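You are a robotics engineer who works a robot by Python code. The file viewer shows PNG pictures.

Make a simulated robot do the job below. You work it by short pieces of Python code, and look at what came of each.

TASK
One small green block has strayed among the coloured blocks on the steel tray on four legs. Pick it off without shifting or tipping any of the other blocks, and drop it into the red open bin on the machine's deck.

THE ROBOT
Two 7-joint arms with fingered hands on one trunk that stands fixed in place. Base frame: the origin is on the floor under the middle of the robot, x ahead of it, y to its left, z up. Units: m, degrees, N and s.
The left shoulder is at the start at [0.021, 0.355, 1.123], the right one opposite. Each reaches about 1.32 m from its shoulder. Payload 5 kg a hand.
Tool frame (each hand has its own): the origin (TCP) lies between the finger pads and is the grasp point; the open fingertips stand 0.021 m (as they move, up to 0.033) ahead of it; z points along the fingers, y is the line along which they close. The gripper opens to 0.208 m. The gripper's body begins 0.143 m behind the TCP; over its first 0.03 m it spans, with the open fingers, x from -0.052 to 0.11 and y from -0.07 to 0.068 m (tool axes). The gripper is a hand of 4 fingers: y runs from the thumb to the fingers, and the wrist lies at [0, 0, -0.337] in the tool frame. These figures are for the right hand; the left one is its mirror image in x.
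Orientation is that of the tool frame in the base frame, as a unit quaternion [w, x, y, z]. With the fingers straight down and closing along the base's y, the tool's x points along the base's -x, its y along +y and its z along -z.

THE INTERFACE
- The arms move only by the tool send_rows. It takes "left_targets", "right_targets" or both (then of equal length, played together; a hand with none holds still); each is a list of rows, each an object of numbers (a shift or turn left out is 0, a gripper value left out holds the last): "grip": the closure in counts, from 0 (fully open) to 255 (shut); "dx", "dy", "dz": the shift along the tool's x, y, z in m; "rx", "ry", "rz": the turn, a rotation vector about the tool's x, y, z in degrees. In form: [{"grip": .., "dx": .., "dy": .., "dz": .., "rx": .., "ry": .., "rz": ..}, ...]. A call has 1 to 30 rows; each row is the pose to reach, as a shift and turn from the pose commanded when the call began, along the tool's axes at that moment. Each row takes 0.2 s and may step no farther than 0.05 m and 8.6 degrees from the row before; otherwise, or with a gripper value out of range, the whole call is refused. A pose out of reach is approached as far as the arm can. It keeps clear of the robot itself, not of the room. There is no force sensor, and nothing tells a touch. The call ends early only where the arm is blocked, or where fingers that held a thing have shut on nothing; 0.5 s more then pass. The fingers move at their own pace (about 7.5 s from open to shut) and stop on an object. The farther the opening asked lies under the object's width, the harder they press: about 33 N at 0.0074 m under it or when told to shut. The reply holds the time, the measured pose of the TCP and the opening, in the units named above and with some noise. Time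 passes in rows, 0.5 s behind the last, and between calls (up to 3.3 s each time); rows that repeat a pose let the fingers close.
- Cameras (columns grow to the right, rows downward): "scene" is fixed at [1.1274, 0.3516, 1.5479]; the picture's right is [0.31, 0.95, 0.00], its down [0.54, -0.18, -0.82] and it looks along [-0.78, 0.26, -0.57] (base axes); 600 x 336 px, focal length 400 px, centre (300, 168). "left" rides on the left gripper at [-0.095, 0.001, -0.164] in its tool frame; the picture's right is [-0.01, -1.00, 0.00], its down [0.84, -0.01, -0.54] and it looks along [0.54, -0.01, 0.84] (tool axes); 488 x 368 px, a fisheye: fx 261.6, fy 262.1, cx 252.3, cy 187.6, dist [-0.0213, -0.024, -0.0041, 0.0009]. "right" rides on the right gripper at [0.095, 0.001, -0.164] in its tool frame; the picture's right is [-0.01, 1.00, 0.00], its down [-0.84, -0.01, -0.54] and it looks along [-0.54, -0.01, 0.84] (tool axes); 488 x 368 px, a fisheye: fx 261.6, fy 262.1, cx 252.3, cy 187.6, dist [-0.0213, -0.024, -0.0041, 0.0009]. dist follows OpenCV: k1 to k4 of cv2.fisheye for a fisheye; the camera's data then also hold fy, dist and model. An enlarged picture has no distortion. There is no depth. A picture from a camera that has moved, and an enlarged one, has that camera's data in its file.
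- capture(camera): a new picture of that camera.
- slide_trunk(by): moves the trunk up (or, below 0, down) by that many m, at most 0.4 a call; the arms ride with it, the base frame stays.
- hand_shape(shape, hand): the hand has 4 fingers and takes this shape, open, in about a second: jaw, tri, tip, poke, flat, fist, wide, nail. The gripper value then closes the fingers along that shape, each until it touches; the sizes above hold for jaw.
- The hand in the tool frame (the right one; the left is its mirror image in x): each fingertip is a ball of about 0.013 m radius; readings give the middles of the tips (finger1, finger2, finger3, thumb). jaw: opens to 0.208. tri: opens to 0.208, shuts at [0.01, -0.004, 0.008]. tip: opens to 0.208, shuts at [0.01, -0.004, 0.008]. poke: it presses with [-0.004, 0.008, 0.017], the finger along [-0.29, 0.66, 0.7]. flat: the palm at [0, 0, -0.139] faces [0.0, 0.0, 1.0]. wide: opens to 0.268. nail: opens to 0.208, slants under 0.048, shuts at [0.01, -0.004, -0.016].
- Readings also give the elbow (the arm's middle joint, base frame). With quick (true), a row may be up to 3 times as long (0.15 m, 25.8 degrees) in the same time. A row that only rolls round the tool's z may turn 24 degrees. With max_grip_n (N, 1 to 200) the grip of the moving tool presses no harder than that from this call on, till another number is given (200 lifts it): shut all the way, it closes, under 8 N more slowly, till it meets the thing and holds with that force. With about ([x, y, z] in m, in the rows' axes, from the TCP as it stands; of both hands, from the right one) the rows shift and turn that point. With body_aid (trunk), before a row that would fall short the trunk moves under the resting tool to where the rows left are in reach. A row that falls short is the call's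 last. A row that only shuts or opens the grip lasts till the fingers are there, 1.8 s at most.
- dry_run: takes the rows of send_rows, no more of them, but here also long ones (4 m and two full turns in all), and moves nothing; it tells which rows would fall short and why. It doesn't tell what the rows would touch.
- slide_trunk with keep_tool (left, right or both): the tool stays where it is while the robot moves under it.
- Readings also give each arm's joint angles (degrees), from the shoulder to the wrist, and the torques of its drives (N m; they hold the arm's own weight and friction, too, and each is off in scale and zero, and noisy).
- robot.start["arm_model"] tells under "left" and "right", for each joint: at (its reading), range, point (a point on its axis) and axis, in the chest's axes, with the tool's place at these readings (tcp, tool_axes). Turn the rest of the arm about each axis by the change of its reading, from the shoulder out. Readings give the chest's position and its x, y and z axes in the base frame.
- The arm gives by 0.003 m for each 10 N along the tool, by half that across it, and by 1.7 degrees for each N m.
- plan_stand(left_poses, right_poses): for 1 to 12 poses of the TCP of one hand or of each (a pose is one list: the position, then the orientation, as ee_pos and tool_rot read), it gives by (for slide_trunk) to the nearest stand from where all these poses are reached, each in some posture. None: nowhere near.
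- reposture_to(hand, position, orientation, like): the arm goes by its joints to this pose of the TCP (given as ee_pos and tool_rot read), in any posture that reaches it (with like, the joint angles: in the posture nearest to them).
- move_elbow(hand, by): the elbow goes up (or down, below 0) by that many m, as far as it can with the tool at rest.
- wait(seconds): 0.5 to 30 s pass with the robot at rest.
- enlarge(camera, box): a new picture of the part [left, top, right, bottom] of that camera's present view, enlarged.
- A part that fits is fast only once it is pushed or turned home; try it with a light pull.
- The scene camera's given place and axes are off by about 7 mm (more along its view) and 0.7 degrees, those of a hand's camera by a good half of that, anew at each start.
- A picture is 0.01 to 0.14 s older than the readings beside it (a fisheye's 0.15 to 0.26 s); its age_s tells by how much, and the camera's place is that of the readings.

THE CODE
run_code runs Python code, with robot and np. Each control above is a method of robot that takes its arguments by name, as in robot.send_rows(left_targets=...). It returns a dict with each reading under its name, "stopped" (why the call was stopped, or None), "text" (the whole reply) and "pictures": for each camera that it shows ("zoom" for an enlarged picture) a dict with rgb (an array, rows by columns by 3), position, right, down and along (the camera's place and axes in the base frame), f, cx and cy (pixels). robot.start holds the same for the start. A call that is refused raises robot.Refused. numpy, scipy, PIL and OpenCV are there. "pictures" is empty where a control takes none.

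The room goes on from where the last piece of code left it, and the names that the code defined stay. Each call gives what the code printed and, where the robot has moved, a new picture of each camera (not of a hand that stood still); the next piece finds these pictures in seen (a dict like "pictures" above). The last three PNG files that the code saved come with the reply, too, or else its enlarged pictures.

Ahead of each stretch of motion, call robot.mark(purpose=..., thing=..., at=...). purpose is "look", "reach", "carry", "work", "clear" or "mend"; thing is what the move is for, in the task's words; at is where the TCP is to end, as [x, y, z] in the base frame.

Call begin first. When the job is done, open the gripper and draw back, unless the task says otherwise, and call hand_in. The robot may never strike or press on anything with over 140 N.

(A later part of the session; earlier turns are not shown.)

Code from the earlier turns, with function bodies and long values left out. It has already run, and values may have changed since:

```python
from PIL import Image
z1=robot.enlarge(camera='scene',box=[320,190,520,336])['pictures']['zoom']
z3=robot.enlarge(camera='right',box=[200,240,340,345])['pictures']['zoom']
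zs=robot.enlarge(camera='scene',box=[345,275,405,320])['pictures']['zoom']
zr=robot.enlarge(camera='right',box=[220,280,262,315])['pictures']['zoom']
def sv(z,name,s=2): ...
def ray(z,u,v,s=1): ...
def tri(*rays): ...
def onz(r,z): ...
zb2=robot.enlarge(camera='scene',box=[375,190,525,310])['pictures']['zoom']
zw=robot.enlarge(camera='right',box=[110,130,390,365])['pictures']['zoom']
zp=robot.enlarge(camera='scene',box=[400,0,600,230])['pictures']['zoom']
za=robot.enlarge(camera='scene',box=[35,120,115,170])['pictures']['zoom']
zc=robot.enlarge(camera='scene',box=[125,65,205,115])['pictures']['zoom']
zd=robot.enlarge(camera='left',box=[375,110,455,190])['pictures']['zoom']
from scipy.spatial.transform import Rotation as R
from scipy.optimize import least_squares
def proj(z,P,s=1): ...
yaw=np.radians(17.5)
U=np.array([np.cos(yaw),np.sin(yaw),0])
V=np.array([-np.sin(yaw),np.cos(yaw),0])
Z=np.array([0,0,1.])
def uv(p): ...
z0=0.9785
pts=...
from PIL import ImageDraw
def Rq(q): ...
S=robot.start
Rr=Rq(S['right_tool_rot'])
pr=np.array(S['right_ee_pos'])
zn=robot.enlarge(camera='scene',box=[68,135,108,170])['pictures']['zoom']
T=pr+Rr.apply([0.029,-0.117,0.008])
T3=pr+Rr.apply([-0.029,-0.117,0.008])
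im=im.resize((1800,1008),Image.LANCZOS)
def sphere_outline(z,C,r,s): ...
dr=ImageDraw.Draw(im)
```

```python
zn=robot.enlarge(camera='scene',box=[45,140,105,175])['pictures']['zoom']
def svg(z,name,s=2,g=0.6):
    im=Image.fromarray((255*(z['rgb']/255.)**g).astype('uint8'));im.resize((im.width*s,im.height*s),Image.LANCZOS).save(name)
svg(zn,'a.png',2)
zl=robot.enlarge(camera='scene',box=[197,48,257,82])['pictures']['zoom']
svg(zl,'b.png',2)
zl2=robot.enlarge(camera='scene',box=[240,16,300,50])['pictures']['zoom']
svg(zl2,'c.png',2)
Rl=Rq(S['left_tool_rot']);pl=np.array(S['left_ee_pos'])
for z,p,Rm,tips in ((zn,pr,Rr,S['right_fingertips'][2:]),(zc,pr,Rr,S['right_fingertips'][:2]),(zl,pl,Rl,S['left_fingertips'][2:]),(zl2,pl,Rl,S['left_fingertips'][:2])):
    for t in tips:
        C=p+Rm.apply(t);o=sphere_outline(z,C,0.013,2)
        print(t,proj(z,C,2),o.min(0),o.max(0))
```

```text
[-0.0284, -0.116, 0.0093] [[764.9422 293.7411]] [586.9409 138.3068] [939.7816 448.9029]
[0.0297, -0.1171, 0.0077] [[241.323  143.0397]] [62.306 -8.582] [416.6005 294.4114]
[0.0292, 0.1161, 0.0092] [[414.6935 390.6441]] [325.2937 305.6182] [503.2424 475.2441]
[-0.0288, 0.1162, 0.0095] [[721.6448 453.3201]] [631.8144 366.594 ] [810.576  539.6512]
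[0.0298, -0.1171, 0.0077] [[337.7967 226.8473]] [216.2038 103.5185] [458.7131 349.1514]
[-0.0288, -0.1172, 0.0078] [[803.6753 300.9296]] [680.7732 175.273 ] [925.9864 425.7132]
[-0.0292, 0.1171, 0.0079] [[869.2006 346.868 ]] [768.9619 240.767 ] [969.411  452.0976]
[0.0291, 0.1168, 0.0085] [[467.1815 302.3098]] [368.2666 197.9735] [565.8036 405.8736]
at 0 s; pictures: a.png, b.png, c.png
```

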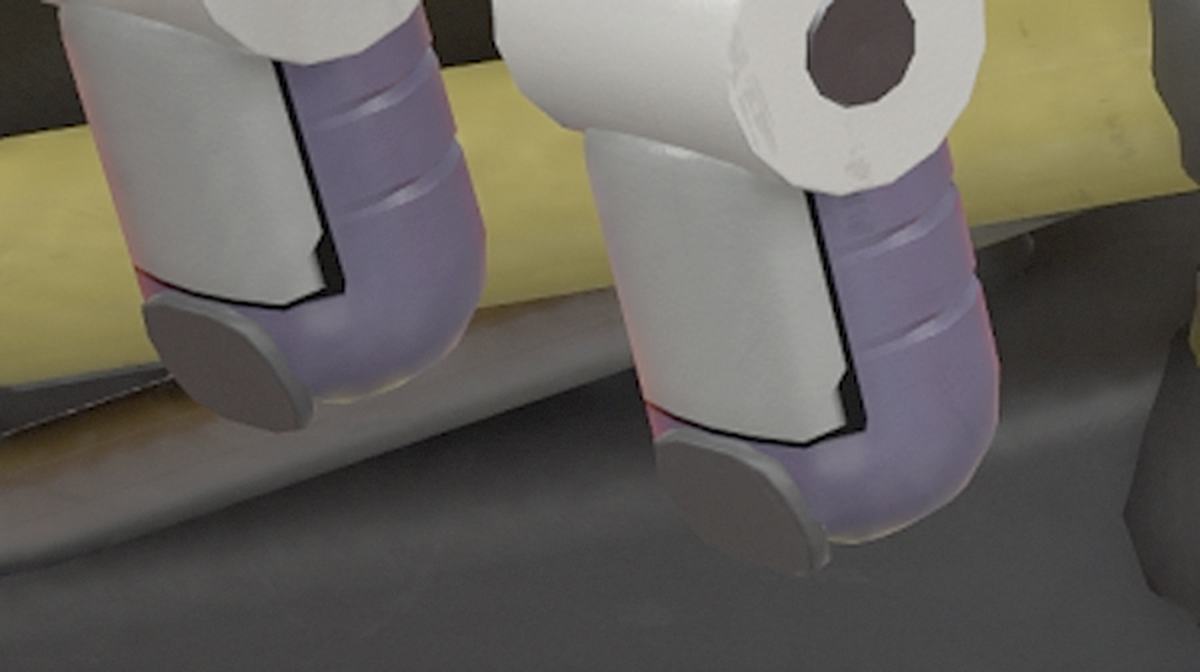

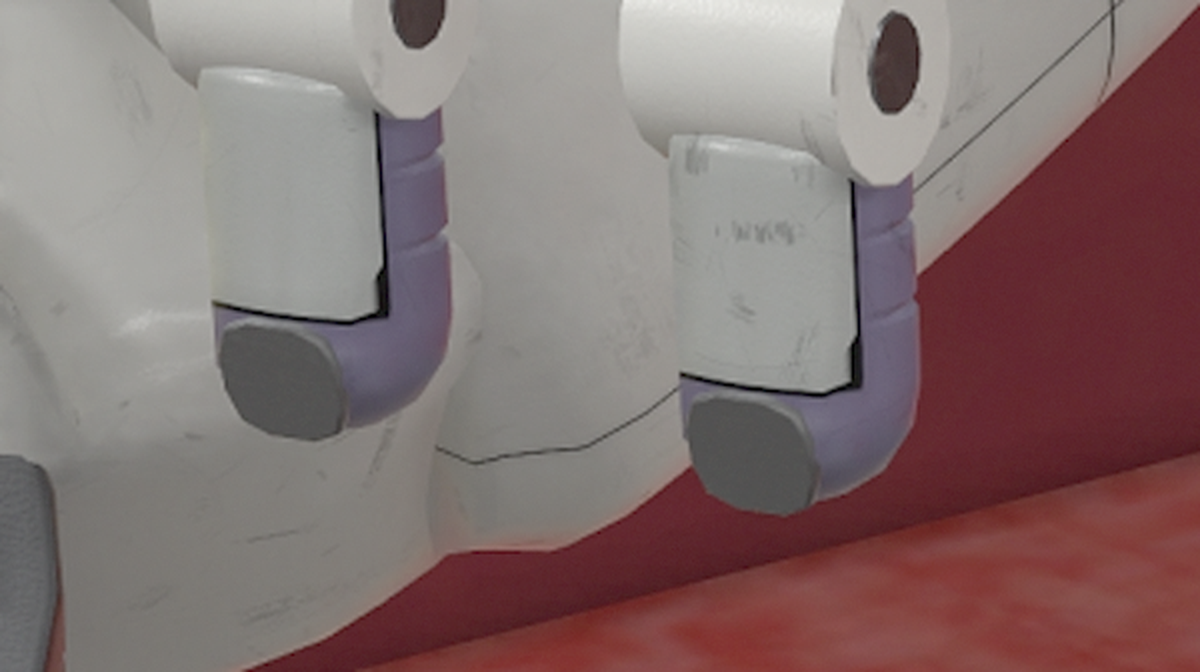

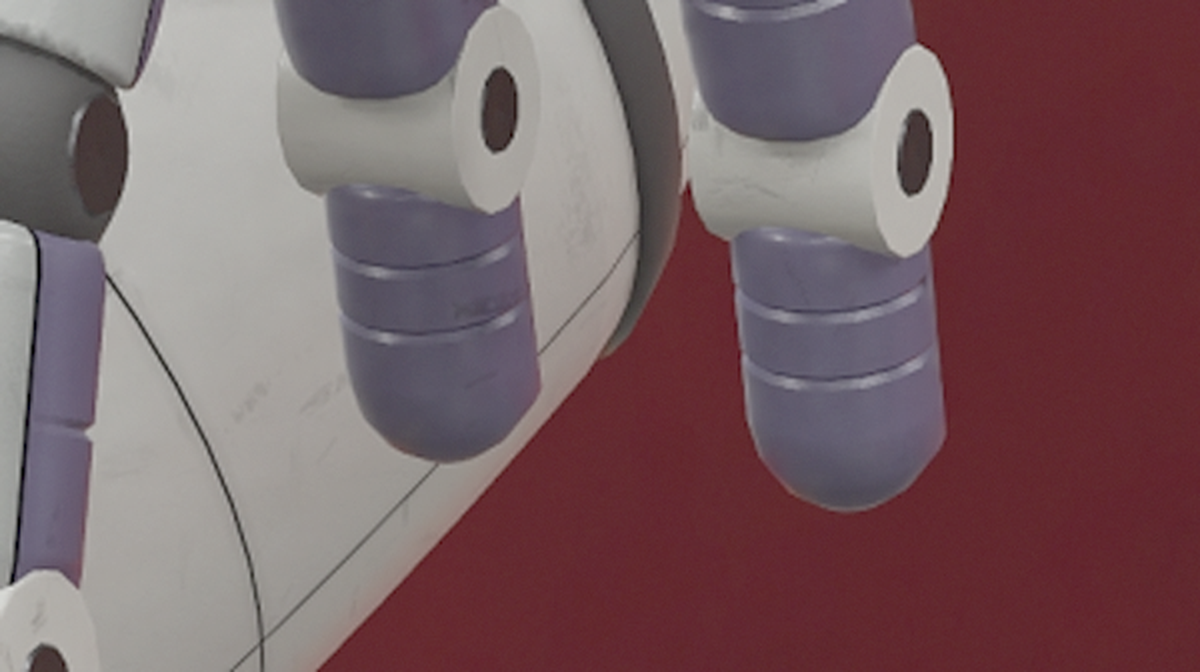

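```python
from scipy.spatial.transform import Slerp
def Rdown(ydeg):
    y=np.array([np.cos(np.radians(ydeg)),np.sin(np.radians(ydeg)),0]);z=np.array([0,0,-1.]);return R.from_matrix(np.c_[np.cross(y,z),y,z])
def qw(r):q=r.as_quat();return [q[3],q[0],q[1],q[2]]
def W(u,v,z):return u*U+v*V+z*Z
cmd=dict(p=pl.copy(),R=Rl)
def mkrows(poses,base=None):
    base=base or cmd
    rows=[]
    for p,r,g in poses:
        d=base['R'].inv().apply(p-base['p']);rv=(base['R'].inv()*r).as_rotvec(degrees=True)
        row=dict(dx=float(d[0]),dy=float(d[1]),dz=float(d[2]),rx=float(rv[0]),ry=float(rv[1]),rz=float(rv[2]))
        if g is not None:row['grip']=float(g)
        rows.append(row)
    return rows
G=np.array([0.7634,0.5982,0.9993])
for yd,yb in ((197.5,150),(197.5,197.5),(17.5,60)):
    r=robot.dry_run(left_targets=mkrows([(G+[0,0,.09],Rdown(yd),None),(G+[0,0,.013],Rdown(yd),None),(G+[0,0,.09],Rdown(yd),None),(W(.79,.70,1.05),Rdown(yb),None),(W(.79,.70,.88),Rdown(yb),None)]))
    print(yd,r)
print(uv(pl),uv(pr),uv(G))
```

```text
197.5 {'stopped': None, 'text': 'every row is in reach\nleft fingertips at the last pose, as now bent (base frame): [[0.457, 0.989, 0.873], [0.428, 0.938, 0.873], [0.63, 0.821, 0.873], [0.66, 0.871, 0.873]]', 'every row is in reach': '', 'left fingertips at the last pose, as now bent (base frame)': [[0.457, 0.989, 0.873], [0.428, 0.938, 0.873], [0.63, 0.821, 0.873], [0.66, 0.871, 0.873]], 'pictures': {}}
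197.5 {'stopped': None, 'text': 'every row is in reach\nleft fingertips at the last pose, as now bent (base frame): [[0.423, 0.897, 0.873], [0.441, 0.842, 0.873], [0.664, 0.912, 0.873], [0.647, 0.968, 0.873]]', 'every row is in reach': '', 'left fingertips at the last pose, as now bent (base frame)': [[0.423, 0.897, 0.873], [0.441, 0.842, 0.873], [0.664, 0.912, 0.873], [0.647, 0.968, 0.873]], 'pictures': {}}
17.5 {'stopped': None, 'text': 'every row is in reach\nleft fingertips at the last pose, as now bent (base frame): [[0.627, 0.992, 0.873], [0.577, 1.021, 0.873], [0.46, 0.818, 0.873], [0.51, 0.789, 0.873]]', 'every row is in reach': '', 'left fingertips at the last pose, as now bent (base frame)': [[0.627, 0.992, 0.873], [0.577, 1.021, 0.873], [0.46, 0.818, 0.873], [0.51, 0.789, 0.873]], 'pictures': {}}
[0.3479 0.4529 1.2565] [0.4537 0.1122 1.2085] [0.9079 0.341  0.9993]
at 0 s; pictures: scene
```

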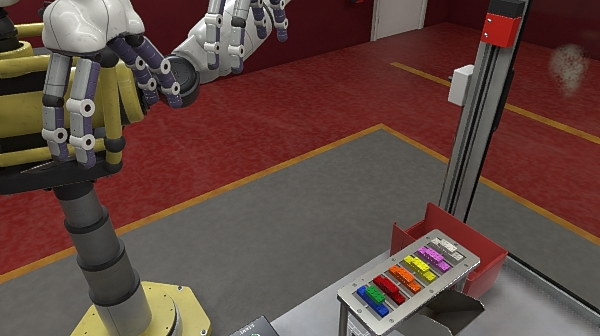

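```python
print('ped base',uv(onz(ray(z3,37,240),0.735)),uv(onz(ray(z3,112,160),0.735)))
for h in (0.9,0.95,1.0,1.05):print('ped top',uv(onz(ray(z3,118,429),h)),uv(onz(ray(z3,125,380),h)))
print('chute',[uv(tri(ray(z1,*a),ray(z3,*b))[0]) for a,b in (((449,274),(207,330)),)],tri(ray(z1,449,274),ray(z3,207,330))[1])
for h in (0.95,1.0,1.05):print('bowl',uv(onz(ray(zw,303,590,2),h)),uv(onz(ray(zw,270,490,2),h)))
```

```text
ped base [1.3312 0.4005 0.735 ] [1.1224 0.4098 0.735 ]
ped top [1.421 0.592 0.9  ] [1.2975 0.5356 0.9   ]
ped top [1.3099 0.5361 0.95  ] [1.1996 0.4856 0.95  ]
ped top [1.1989 0.4801 1.    ] [1.1016 0.4356 1.    ]
ped top [1.0878 0.4241 1.05  ] [1.0036 0.3855 1.05  ]
chute [array([1.0237, 0.4861, 0.9746])] [0.0022330947695515476, 0.002233094769551452]
bowl [1.1265 0.2399 0.95  ] [0.9698 0.1428 0.95  ]
bowl [1.0371 0.219  1.    ] [0.899  0.1334 1.    ]
bowl [0.9478 0.1981 1.05  ] [0.8283 0.1239 1.05  ]
at 0 s; pictures: none, as the robot has not moved
```

```python
log=[]
def show(r):
    log.append(r)
    for k in ('stopped','clock','left_ee_pos','left_tool_rot','left_grip_width','left_shape','left_fingertips','left_joint angles','left_elbow','chest position','right_ee_pos'):
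        print(k,r.get(k))
def go(poses,**kw):
    r=robot.send_rows(left_targets=mkrows(poses),**kw)
    cmd['p']=np.array(poses[-1][0]);cmd['R']=poses[-1][1]
    show(r);return r
Rg=Rdown(197.5)
P1=G-Rg.apply([-0.01,-0.004,0]);P1[2]=1.075
robot.mark(purpose='reach',thing='green block',at=[float(x) for x in P1])
r=robot.hand_shape(shape='tip',hand='left');show(r)
N=29;sl=Slerp([0,1],R.concatenate([cmd['R'],Rg]))
p0=cmd['p'].copy();c1=p0+(P1-p0)*0.33;c1[2]=1.14;c2=p0+(P1-p0)*0.85;c2[2]=1.12
poses=[]
for i in range(1,N+1):
    t=i/N;s=t*t*(3-2*t)
    p=(1-s)**3*p0+3*s*(1-s)**2*c1+3*s*s*(1-s)*c2+s**3*P1
    poses.append((p,sl(s),192*t))
r=go(poses)
```

```text
stopped None
clock 0.9
left_ee_pos [0.1956, 0.5365, 1.2565]
left_tool_rot [0.0, -0.416, 0.91, 0.0]
left_grip_width 0.2078
left_shape tip
left_fingertips [[-0.0292, 0.1171, 0.0079], [0.0291, 0.1168, 0.0085], [0.0298, -0.1171, 0.0077], [-0.0288, -0.1172, 0.0078]]
left_joint angles [41.6, 124.8, 11.7, 123.0, -31.0, 114.5, -4.2]
left_elbow [-0.1484, 0.7674, 1.3695]
chest position [0.0021, -0.0007, 1.123]
right_ee_pos [0.399, 0.2435, 1.2084]
stopped None
clock 7.2
left_ee_pos [0.7637, 0.5884, 1.0748]
left_tool_rot [0.003, 0.806, -0.592, -0.001]
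left_grip_width 0.0512
left_shape tip
left_fingertips [[-0.0295, 0.0372, 0.008], [0.0291, 0.0372, 0.0078], [0.0289, -0.0378, 0.0076], [-0.0293, -0.0374, 0.0077]]
left_joint angles [-39.7, 138.8, 36.7, 73.5, -51.9, 87.7, 31.5]
left_elbow [0.3021, 0.6751, 1.4091]
chest position [0.0021, -0.0007, 1.1235]
right_ee_pos [0.399, 0.2434, 1.2084]
at 7 s; pictures: scene, left
```

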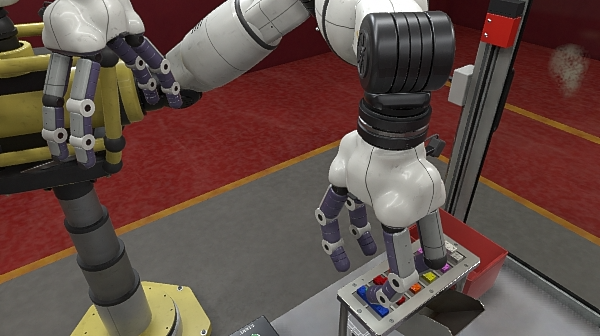

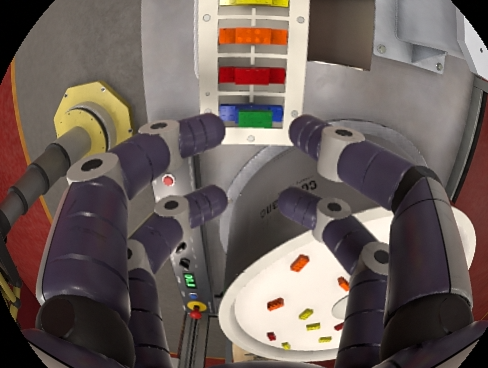

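```python
r1=r
L1=robot.enlarge(camera='left',box=[185,60,325,165])['pictures']['zoom']
L1b=robot.enlarge(camera='left',box=[215,85,295,145])['pictures']['zoom']
S1=robot.enlarge(camera='scene',box=[315,230,435,325])['pictures']['zoom']
sv(L1,'a.png');sv(L1b,'b.png');svg(S1,'c.png',2,0.7)
print({a:b for a,b in L1.items() if a!='rgb'})
```

```text
{'position': array([0.7331, 0.6776, 1.2378]), 'right': array([ 0.9493,  0.3143, -0.0047]), 'down': array([ 0.2669, -0.7981,  0.5402]), 'along': array([ 0.1659, -0.514 , -0.8416]), 'f': 806.9, 'cx': 233.7, 'cy': 501.2, 'age_s': 0.213}
at 7 s; pictures: a.png, b.png, c.png
```

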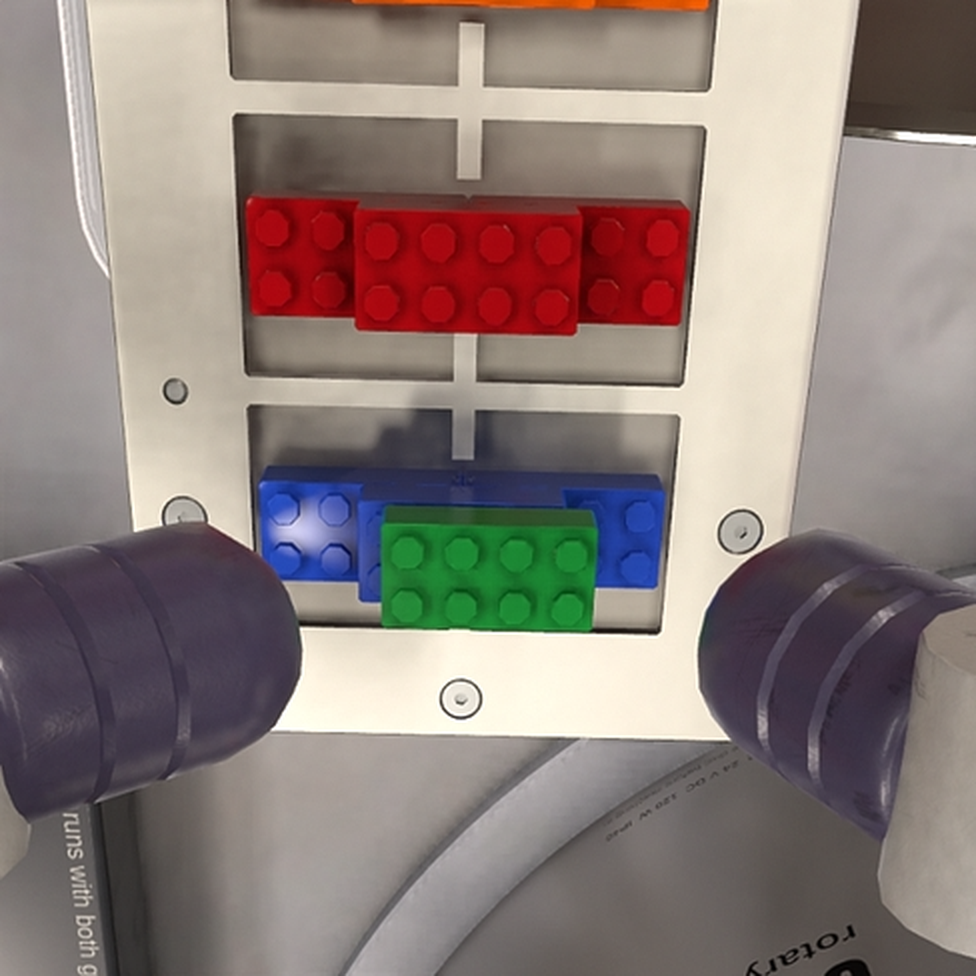

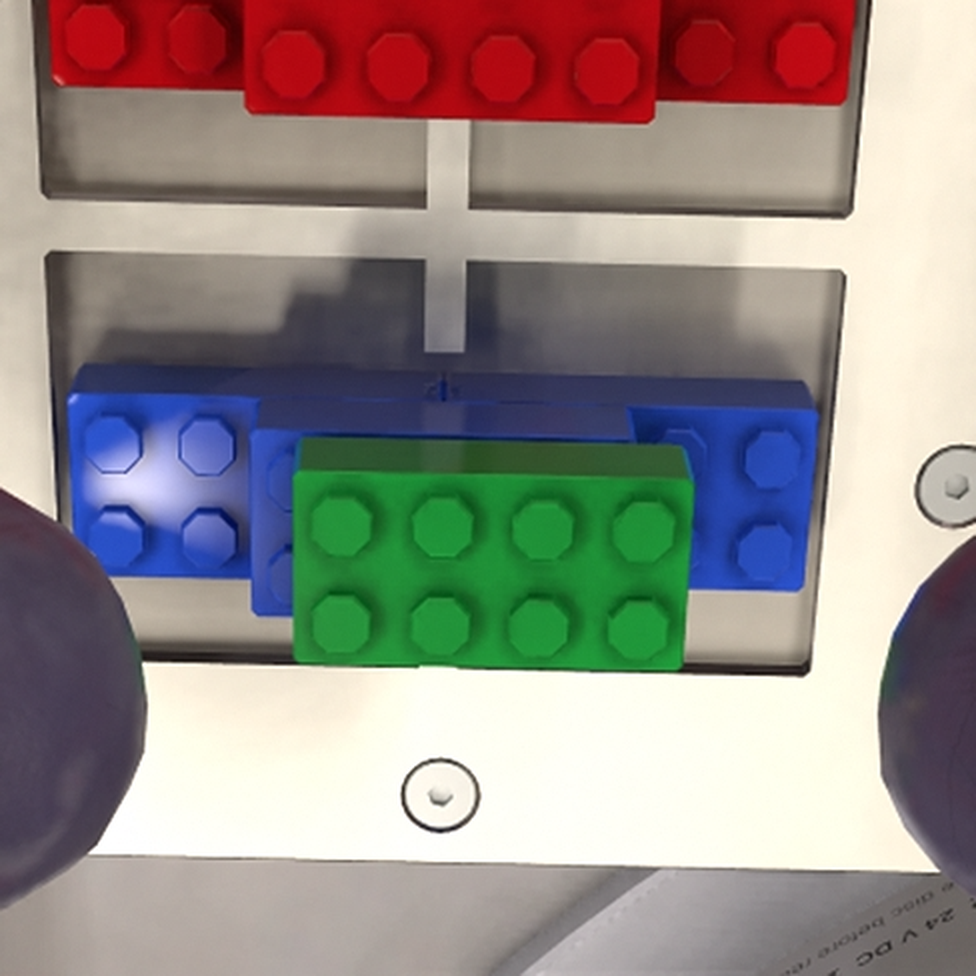

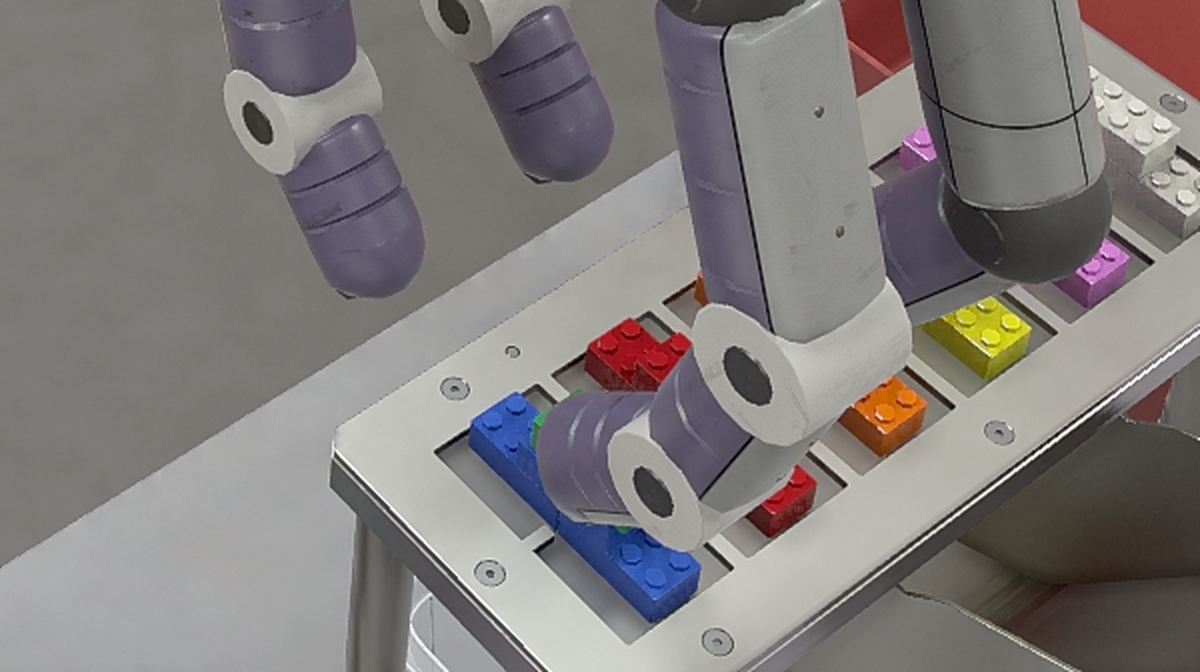

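```python
L1c=robot.enlarge(camera='left',box=[190,105,320,235])['pictures']['zoom']
svg(L1c,'a.png',2,0.8)
S1b=robot.enlarge(camera='scene',box=[322,238,386,274])['pictures']['zoom']
svg(S1b,'b.png',2,0.7)
R1=robot.enlarge(camera='right',box=[195,280,275,345])['pictures']['zoom']
svg(R1,'c.png',2,0.7)
```

```text
at 7 s; pictures: a.png, b.png, c.png
```

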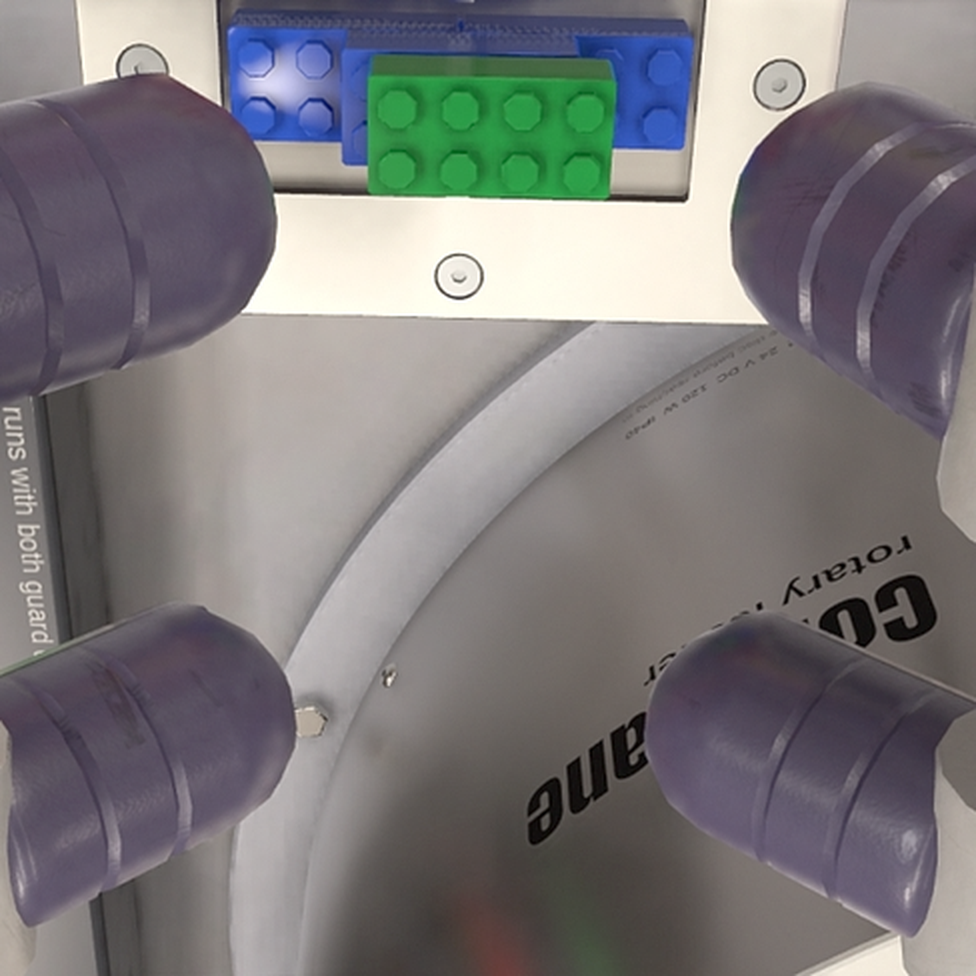

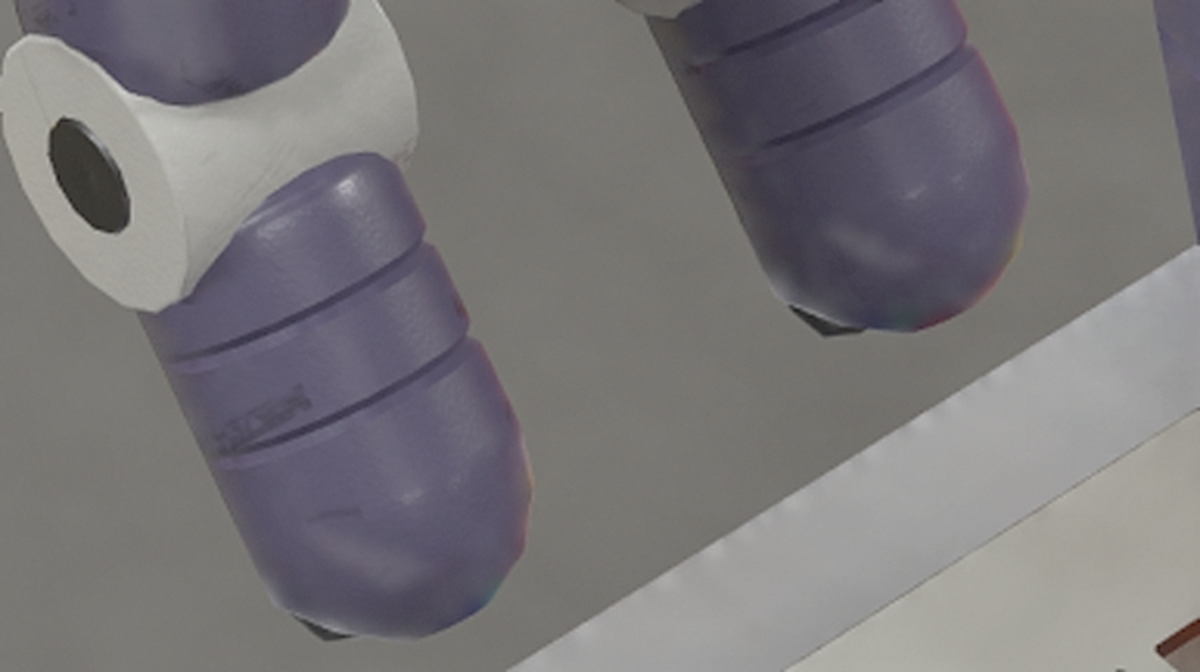

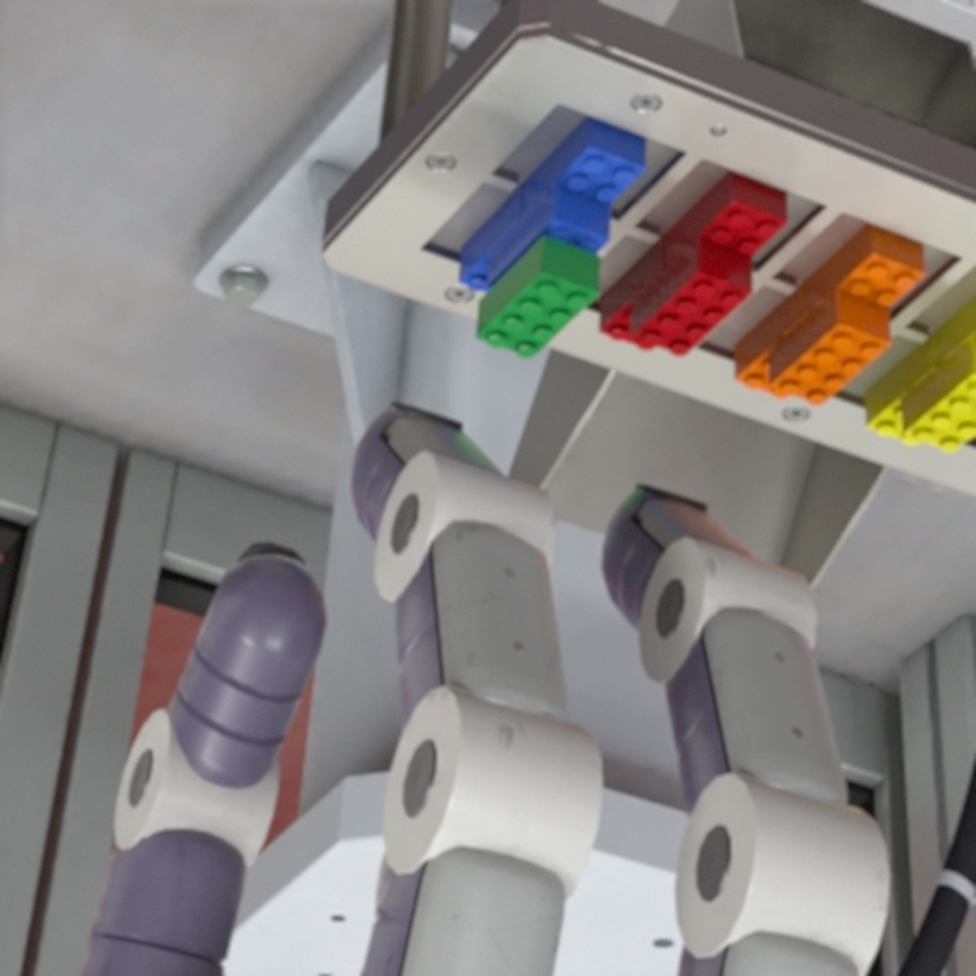

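```python
obs=[]  # (cam, pic, kind, key, px)
def add(cam,z,kind,items):
    for k,px in items:obs.append((cam,z,kind,k,px))
A4=(-12,-4,4,12)
add('L',L1b,'g',list(zip([(a,4) for a in A4],[(341,524),(442,526),(542,528),(644,531)]))+list(zip([(a,-4) for a in A4],[(340,622),(439,625),(538,627),(638,630)])))
add('L',L1b,'b',[((-28,4),(112,444)),((-20,4),(206,446)),((-28,-4),(116,535)),((-20,-4),(208,538)),((28,4),(772,459)),((28,-4),(765,551))])
add('L',L1b,'rt',zip([(a,-4) for a in A4],[(294,64),(398,66),(502,69),(607,71)]))
add('L',L1b,'rl',zip([(a,-4) for a in (-28,-20,20,28)],[(97,38),(197,40),(705,51),(806,54)]))
add('L',L1,'rt',zip([(a,4) for a in A4],[(380,241),(438,242),(496,244),(554,245)]))
add('L',L1,'rl',zip([(a,4) for a in (-28,-20,20,28)],[(273,228),(329,230),(607,236),(663,237)]))
add('L',L1,'s',[(0,(184,517)),(1,(461,698)),(2,(175,390)),(3,(740,531))])
add('S',zs,'g',list(zip([(a,4) for a in A4],[(559,176),(608,222),(659,270),(711,319)]))+list(zip([(a,-4) for a in A4],[(507,212),(557,257),(608,305),(660,355)])))
add('S',zs,'b',[((-28,4),(422,183)),((-28,-4),(372,216)),((20,-4),(666,496)),((28,-4),(717,547)),((28,4),(768,510))])
add('S',zs,'rt',list(zip([(a,4) for a in A4],[(770,54),(819,97),(869,142),(919,188)]))+list(zip([(a,-4) for a in A4],[(721,86),(770,130),(821,175),(872,221)])))
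add('S',zs,'rl',[((-28,4),(665,21)),((-28,-4),(617,53)),((20,4),(963,286)),((28,4),(1014,333)),((20,-4),(915,320)),((28,-4),(966,368))])
add('S',zs,'s',[(0,(294,148)),(1,(368,537)),(2,(416,69))])
add('S',S1,'s',[(3,(717,641))])
add('R',zr,'s',[(0,(586,291)),(1,(310,371)),(2,(682,327)),(3,(334,548))])
add('R',zr,'g',[((-12,-4),(459,545)),((-12,4),(494,558)),((12,-4),(384,610)),((12,4),(424,624))])
sil=[]
def tipsW(r,hand='left',w=None):
    p=np.array(r[hand+'_ee_pos']);Rm=Rq(r[hand+'_tool_rot'])
    t=np.array(r[hand+'_fingertips']);m=np.abs(t).mean(0)
    return p+Rm.apply(np.sign(t)*m)
T1=tipsW(r1)
def adds(cam,z,C,pts,sg=0.0005):
    for px in pts:sil.append((cam,z,C,px,sg))
adds('L',L1c,T1[0],[(240,122),(262,160),(273,195),(276,230),(267,265),(245,305)])
adds('L',L1c,T1[3],[(762,135),(742,172),(731,225),(736,268),(755,302)])
adds('L',L1c,T1[1],[(250,634),(280,668),(294,705),(296,738),(284,775),(262,803)])
adds('L',L1c,T1[2],[(688,641),(658,675),(645,715),(648,755),(668,797)])
adds('S',S1b,T1[1],[(520,420),(533,485),(526,550),(490,605),(430,635),(370,636)])
adds('S',S1b,T1[0],[(1018,130),(1029,190),(1020,250),(985,298),(925,329),(870,329)])
adds('S',S1,T1[2],[(537,455),(545,420),(565,400)],0.001)
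adds('R',R1,T1[2],[(325,612),(318,582),(298,561),(268,555),(237,565),(215,593)],0.0008)
adds('R',R1,T1[1],[(353,480),(360,443),(375,420)],0.0008)
adds('R',R1,T1[0],[(603,560),(610,525),(625,502)],0.0008)
T0=tipsW(S);T0r=tipsW(S,'right')
adds('S',zn,T0r[2],[(1000,385),(850,543),(960,487)],0.0015);adds('S',zn,T0r[3],[(487,245),(345,403),(447,350)],0.0015)
adds('S',zl2,T0[1],[(445,463),(375,432),(510,432)],0.0015);adds('S',zl2,T0[0],[(848,511),(778,478),(915,480)],0.0015)
def corr(z,e):
    M=np.c_[z['right'],z['down'],z['along']]
    M2=M@R.from_rotvec(e[3:]).as_matrix()
    o=dict(z);o['position']=z['position']+M@e[:3];o['right'],o['down'],o['along']=M2.T;return o
def model(x,kind,k):
    O=x[18:21];Rt=R.from_euler('z',x[21]);d,e,hg,pitch,gy=x[22:27]
    if kind=='g':q=[k[0]+d-gy*k[1],k[1]+e+gy*k[0],hg]
    elif kind=='b':q=[k[0],k[1],1.7]
    elif kind=='rt':q=[k[0],k[1]+pitch,11.3]
    elif kind=='rl':q=[k[0],k[1]+pitch,1.7]
    else:q=[x[28+2*k],x[29+2*k],x[27]]
    return O+Rt.apply(np.array(q)/1000*x[37])
def res(x):
    E=dict(S=x[0:6],L=x[6:12],R=x[12:18]);o=[]
    for cam,z,kind,k,px in obs:o+=list((proj(corr(z,E[cam]),model(x,kind,k),2)[0]-px)/(2.5 if cam=='R' else 1.5))
    for cam,z,C,px,sg in sil:
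        p,d=ray(corr(z,E[cam]),*px,2);o.append((np.linalg.norm(np.cross(C-p,d))-x[36])/sg)
    o+=list(x[0:6]/[.006,.006,.012,.01,.01,.01])+list(x[6:12]/[.003,.003,.005,.006,.006,.006])+list(x[12:18]/[.003,.003,.005,.006,.006,.006])
    o+=[(x[36]-.013)/.0005,(x[37]-1)/.02]
    return np.array(o)
x0=np.r_[np.zeros(18),.7596,.597,.9785,yaw,4,0,22.6,40,0,-6.5,-45,0,0,-30,-45,20,45,0,.013,1]
def solve():
    global X
    f=least_squares(res,x0,x_scale='jac');X=f.x
    C=np.linalg.inv(f.jac.T@f.jac);sd=np.sqrt(np.diag(C))
    print('rms',np.sqrt(np.mean(f.fun**2)),'max',np.abs(f.fun).max())
    print('cams',X[:18].reshape(3,6));print('O',X[18:21],sd[18:21],'yaw',np.degrees(X[21]),np.degrees(sd[21]));print(X[22:],sd[22:])
    g=model(X,'g',(0,0))-[0,0,.0017];print('green top centre',g,uv(g));return g
Gt=solve()
print([uv(t) for t in T1]);print(cmd['p'],r1['left_ee_pos'])
```

```text
rms 1.3625133095740036 max 5.587382930421967
cams [[ 0.0062 -0.0025 -0.0067 -0.0006 -0.006   0.0134]
 [-0.0036 -0.0008  0.0034 -0.004   0.019  -0.002 ]
 [-0.0019 -0.0006  0.0064 -0.0092  0.0157 -0.0042]]
O [0.7567 0.6027 0.977 ] [0.0002 0.0003 0.0004] yaw 17.63165204874059 0.10309400418322866
[  3.9156   0.0572  22.6429  39.9143  -0.0053  -5.8442 -44.8176   0.0028
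   0.4183 -30.0504 -44.7821  19.7875  45.4128  -0.3893   0.0155   1.0034] [0.0643 0.0773 0.1212 0.0745 0.0037 0.1827 0.1713 0.1659 0.1591 0.1652
 0.1687 0.1653 0.2041 0.2064 0.0001 0.0024]
green top centre [0.7604 0.6039 0.998 ] [0.9068 0.3473 0.998 ]
[array([0.8679, 0.3608, 1.0672]), array([0.8678, 0.3024, 1.0673]), array([0.9426, 0.3022, 1.0669]), array([0.9427, 0.3606, 1.0667])]
[0.7626 0.5875 1.075 ] [0.7637, 0.5884, 1.0748]
at 7 s; pictures: none, as the robot has not moved
```

```python
def fitball(z,pts,E,r=0.013):
    rs=[ray(corr(z,E),*px,2) for px in pts];return rs
Rm1=Rq(r1['left_tool_rot']);p1=np.array(r1['left_ee_pos'])
def res2(x):
    E=dict(S=x[0:6],L=x[6:12],R=x[12:18]);o=[]
    for cam,z,kind,k,px in obs:o+=list((proj(corr(z,E[cam]),model(x,kind,k),2)[0]-px)/(2.5 if cam=='R' else 1.5))
    for cam,z,C,px,sg in sil:
        if np.linalg.norm(C-p1)<0.1:
            t=Rm1.inv().apply(C-p1);C=C+Rm1.apply([0,-np.sign(t[1])*x[38],x[39]])
        else:C=C-Z*x[40]
        p,d=ray(corr(z,E[cam]),*px,2);o.append((np.linalg.norm(np.cross(C-p,d))-x[36])/sg)
    o+=list(x[0:6]/[.006,.006,.012,.01,.01,.01])+list(x[6:12]/[.003,.003,.005,.006,.006,.006])+list(x[12:18]/[.003,.003,.005,.006,.006,.006])
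    o+=[(x[36]-.013)/.001,(x[37]-1)/.02,x[38]/.004,x[39]/.004,x[40]/.004]
    return np.array(o)
f=least_squares(res2,np.r_[X,0,0,0],x_scale='jac');X2=f.x;sd=np.sqrt(np.diag(np.linalg.inv(f.jac.T@f.jac)))
print(np.sqrt(np.mean(f.fun**2)));print(X2[:18].reshape(3,6));print(X2[18:22],sd[18:22]);print(X2[36:],sd[36:])
print(np.round(f.fun[2*len(obs):],1))
print(uv(model(X2,'g',(0,0))-[0,0,.0017]))
def overlay(z,E,Cs,name,r=0.013,g=0.7):
    im=Image.fromarray((255*(z['rgb']/255.)**g).astype('uint8'));im=im.resize((im.width*2,im.height*2),Image.LANCZOS);dr=ImageDraw.Draw(im)
    for C in Cs:dr.line([tuple(p) for p in sphere_outline(corr(z,E),C,r,2)],fill='yellow')
    im.save(name)
overlay(L1c,X2[6:12],T1,'a.png');overlay(S1b,X2[0:6],T1,'b.png');overlay(R1,X2[12:18],T1,'c.png')
```

```text
1.0732361435987086
[[ 0.0068 -0.0017 -0.0087  0.0018 -0.0075  0.0137]
 [-0.0029 -0.0004  0.0034 -0.0032  0.0159 -0.0036]
 [ 0.0024  0.0026  0.0001 -0.0014  0.0058 -0.0124]]
[0.7565 0.6025 0.9775 0.3077] [0.0002 0.0002 0.0022 0.0018]
[0.0121 1.0037 0.0043 0.0002 0.0013] [0.0003 0.0031 0.0003 0.0021 0.0023]
[ 1.7  0.9  0.7  0.8  0.4  0.4 -0.2 -2.  -3.5 -3.8 -4.1  1.   1.3  1.7
  2.2  2.2  1.9  2.8  3.5  3.7  3.4  3.  -0.1 -2.  -2.  -1.6 -1.4 -0.7
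 -0.4 -2.2 -2.5 -2.5 -1.6 -0.8 -1.8 -2.9 -2.8  0.4  0.6  0.5  0.1  0.6
  0.6  0.   0.8  1.5 -0.9 -0.5  0.4  1.2  0.2  0.6  0.5 -0.1 -0.2 -0.2
  0.3 -0.5 -0.  -0.2  0.1  1.1 -0.3 -0.7  0.2 -0.8  1.4 -1.  -0.1  0.7
 -0.5  2.6 -0.6  0.8  0.9  0.  -0.2  1.  -2.1 -0.9  0.2  1.1  0.1  0.3]
[0.9066 0.3472 0.9984]
at 7 s; pictures: a.png, b.png, c.png
```

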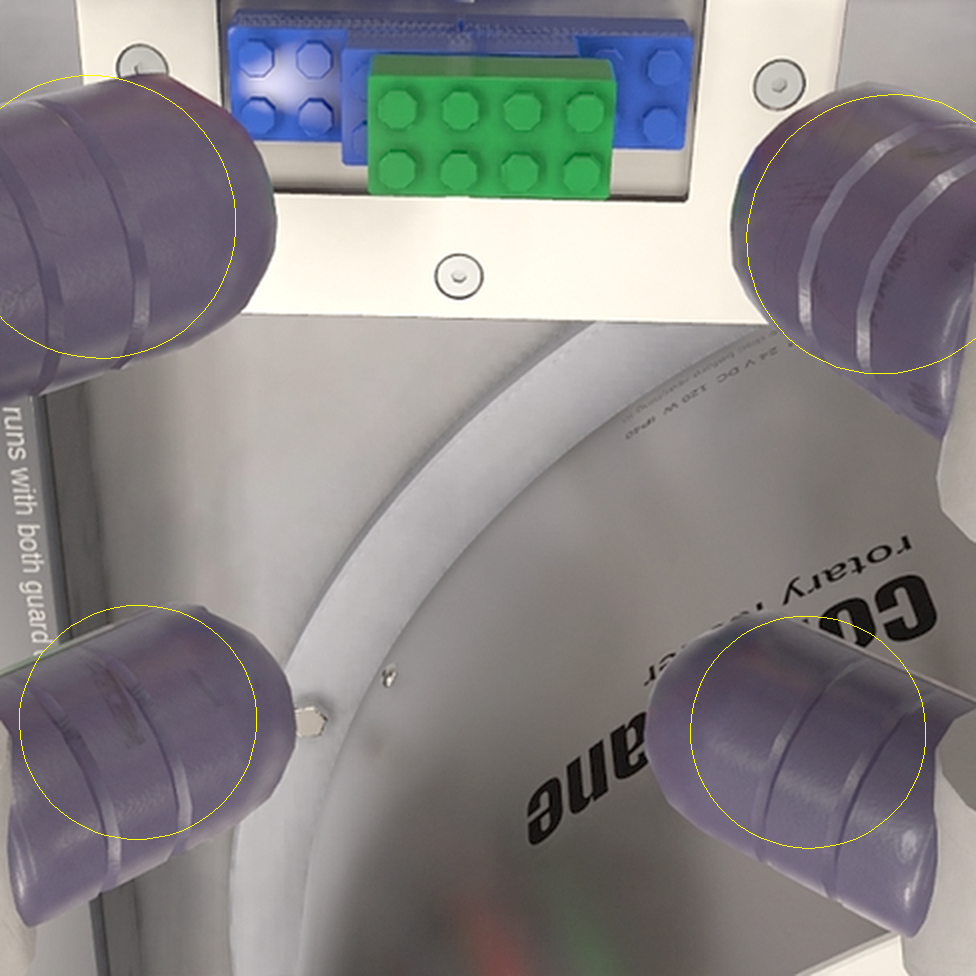

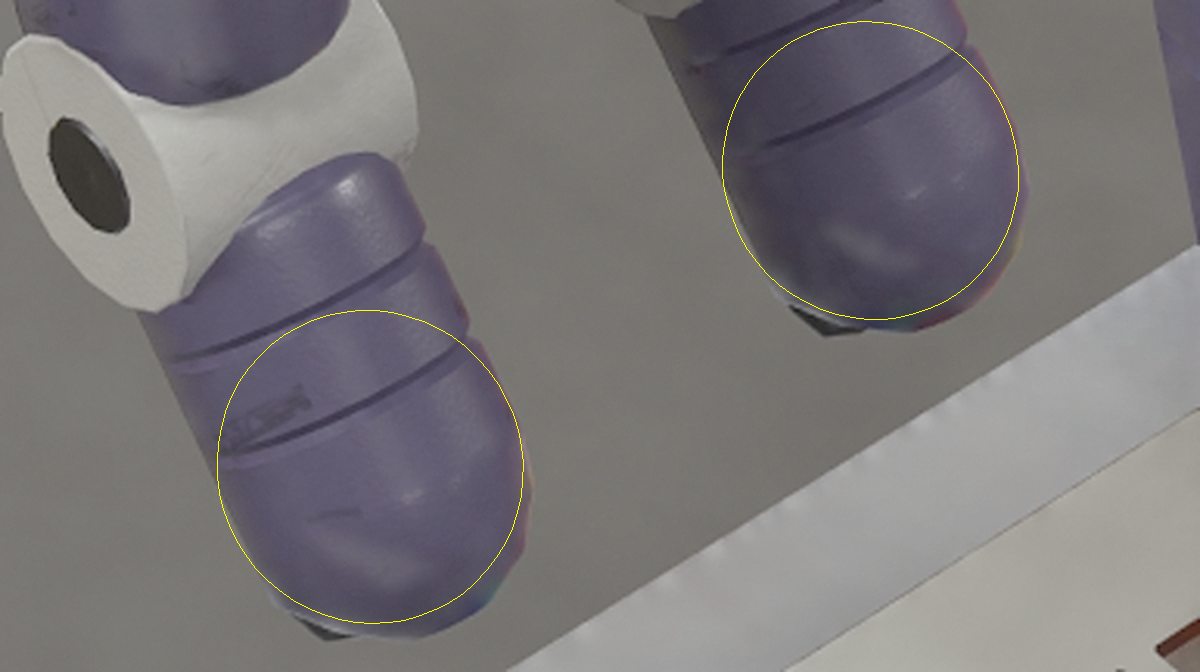

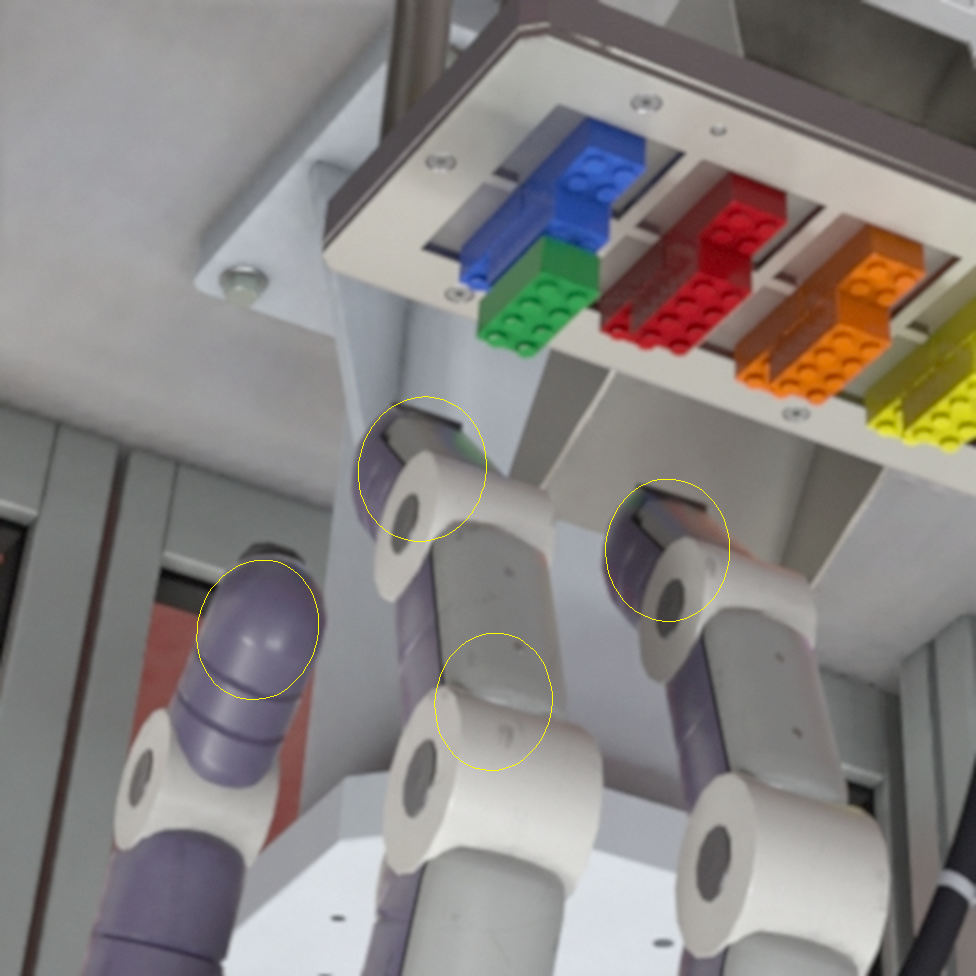

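```python
c=robot.capture(camera='left');print(c['text'])
d=robot.dry_run(left_targets=[dict(dx=0.0)]);print(d['text'])
sv(c['pictures']['left'],'a.png')
print(np.abs(c['pictures']['left']['rgb'].astype(int)-r1['pictures']['left']['rgb']).mean() if 'left' in r1['pictures'] else r1['pictures'].keys())
R1w=robot.enlarge(camera='right',box=[170,290,290,368])['pictures']['zoom'];svg(R1w,'b.png')
```

```text
taken
every row is in reach
left fingertips at the last pose, as now bent (base frame): [[0.719, 0.604, 1.068], [0.736, 0.548, 1.068], [0.807, 0.57, 1.068], [0.791, 0.626, 1.068]]
dict_keys([])
at 7 s; pictures: scene, a.png, b.png
```

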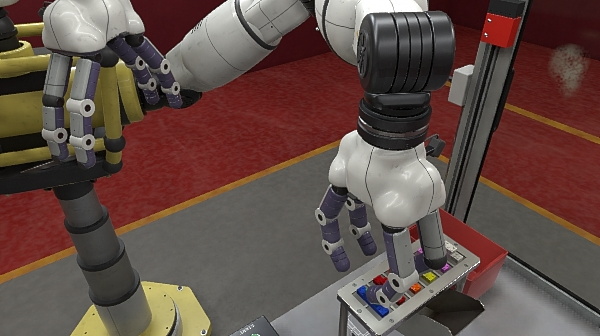

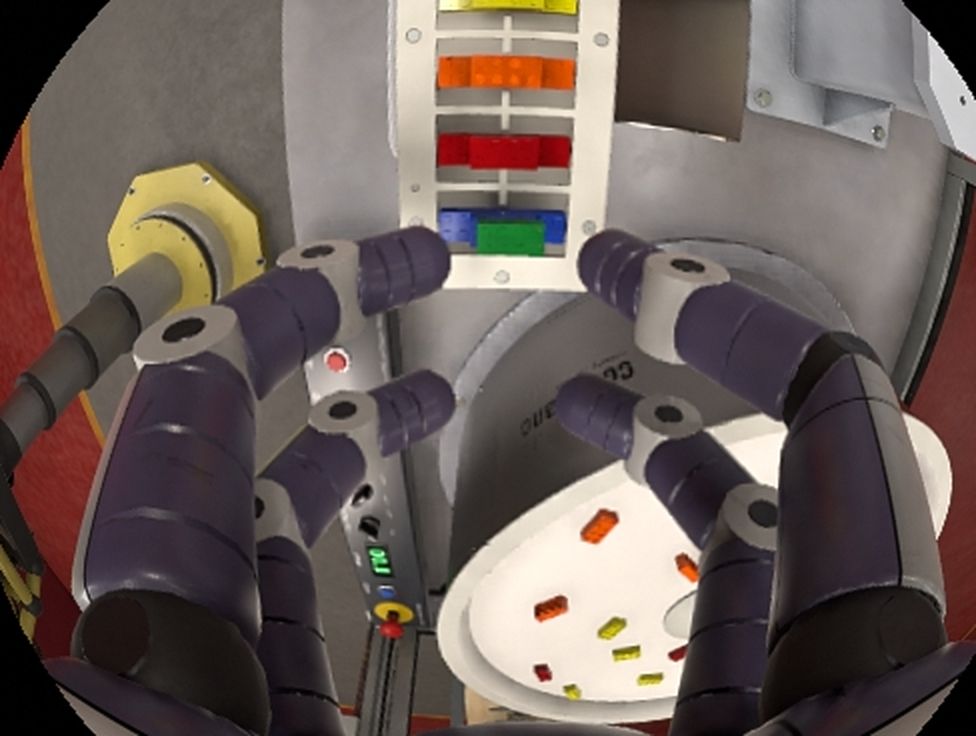

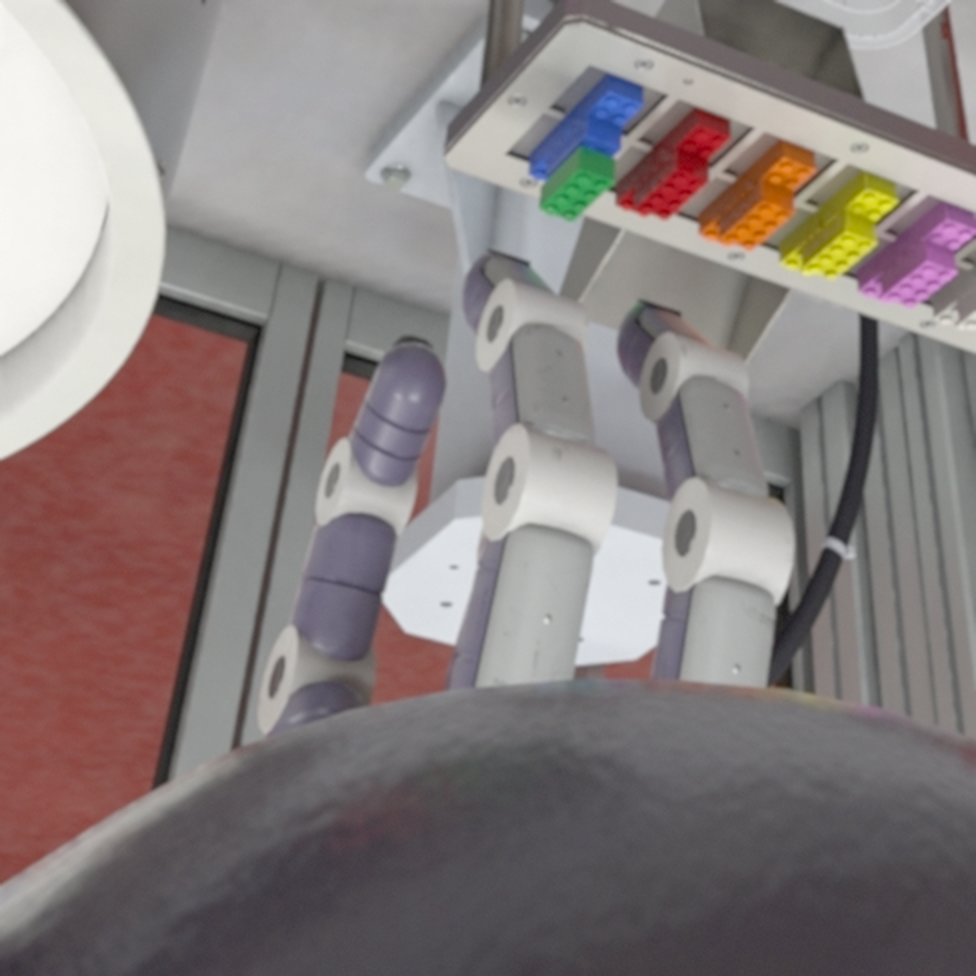

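```python
R1n=robot.enlarge(camera='right',box=[203,306,243,338])['pictures']['zoom'];svg(R1n,'a.png')
S1n=robot.enlarge(camera='scene',box=[360,275,415,311])['pictures']['zoom'];svg(S1n,'b.png')
L1j=robot.enlarge(camera='left',box=[135,95,375,235])['pictures']['zoom'];svg(L1j,'c.png')
def totool(P,r=r1):return Rq(r['left_tool_rot']).inv().apply(P-np.array(r['left_ee_pos']))*1000
def onx(rr,xt,r=r1):
    p,d=rr;Rm=Rq(r['left_tool_rot']);pt=Rm.inv().apply(p-np.array(r['left_ee_pos']));dt=Rm.inv().apply(d)
    return (pt+dt*(xt-pt[0])/dt[0])*1000
ES,EL,ER=X2[0:6],X2[6:12],X2[12:18]
for nm,a,b in (('DIP f2',(S1b,91,175),(R1,405,519)),('DIP f3',(S1,652,491),(R1,141,777))):
    P,e=tri(ray(corr(a[0],ES),*a[1:],2),ray(corr(b[0],ER),*b[1:],2));print(nm,totool(P),e)
P,e=tri(ray(corr(S1,ES),748,374,2),ray(corr(R1w,ER),277,677,2));print('PIP f3',totool(P),e)
P,e=tri(ray(corr(S1,ES),454,14,2),ray(corr(R1,ER),670,606,2));print('DIP f1',totool(P),e)
```

```text
DIP f2 [ 42.5701  59.8999 -16.5187] [0.00012283134044223327, 0.00012283134044222997]
DIP f3 [ 41.3356 -61.0631 -15.5268] [1.590700640349796e-05, 1.5907006403479593e-05]
PIP f3 [ 42.4422 -78.2741 -67.8294] [0.00022208365676611795, 0.00022208365676639797]
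DIP f1 [-16.1843  60.1534 -16.716 ] [0.0001972322887082297, 0.0001972322887081868]
at 7 s; pictures: a.png, b.png, c.png
```

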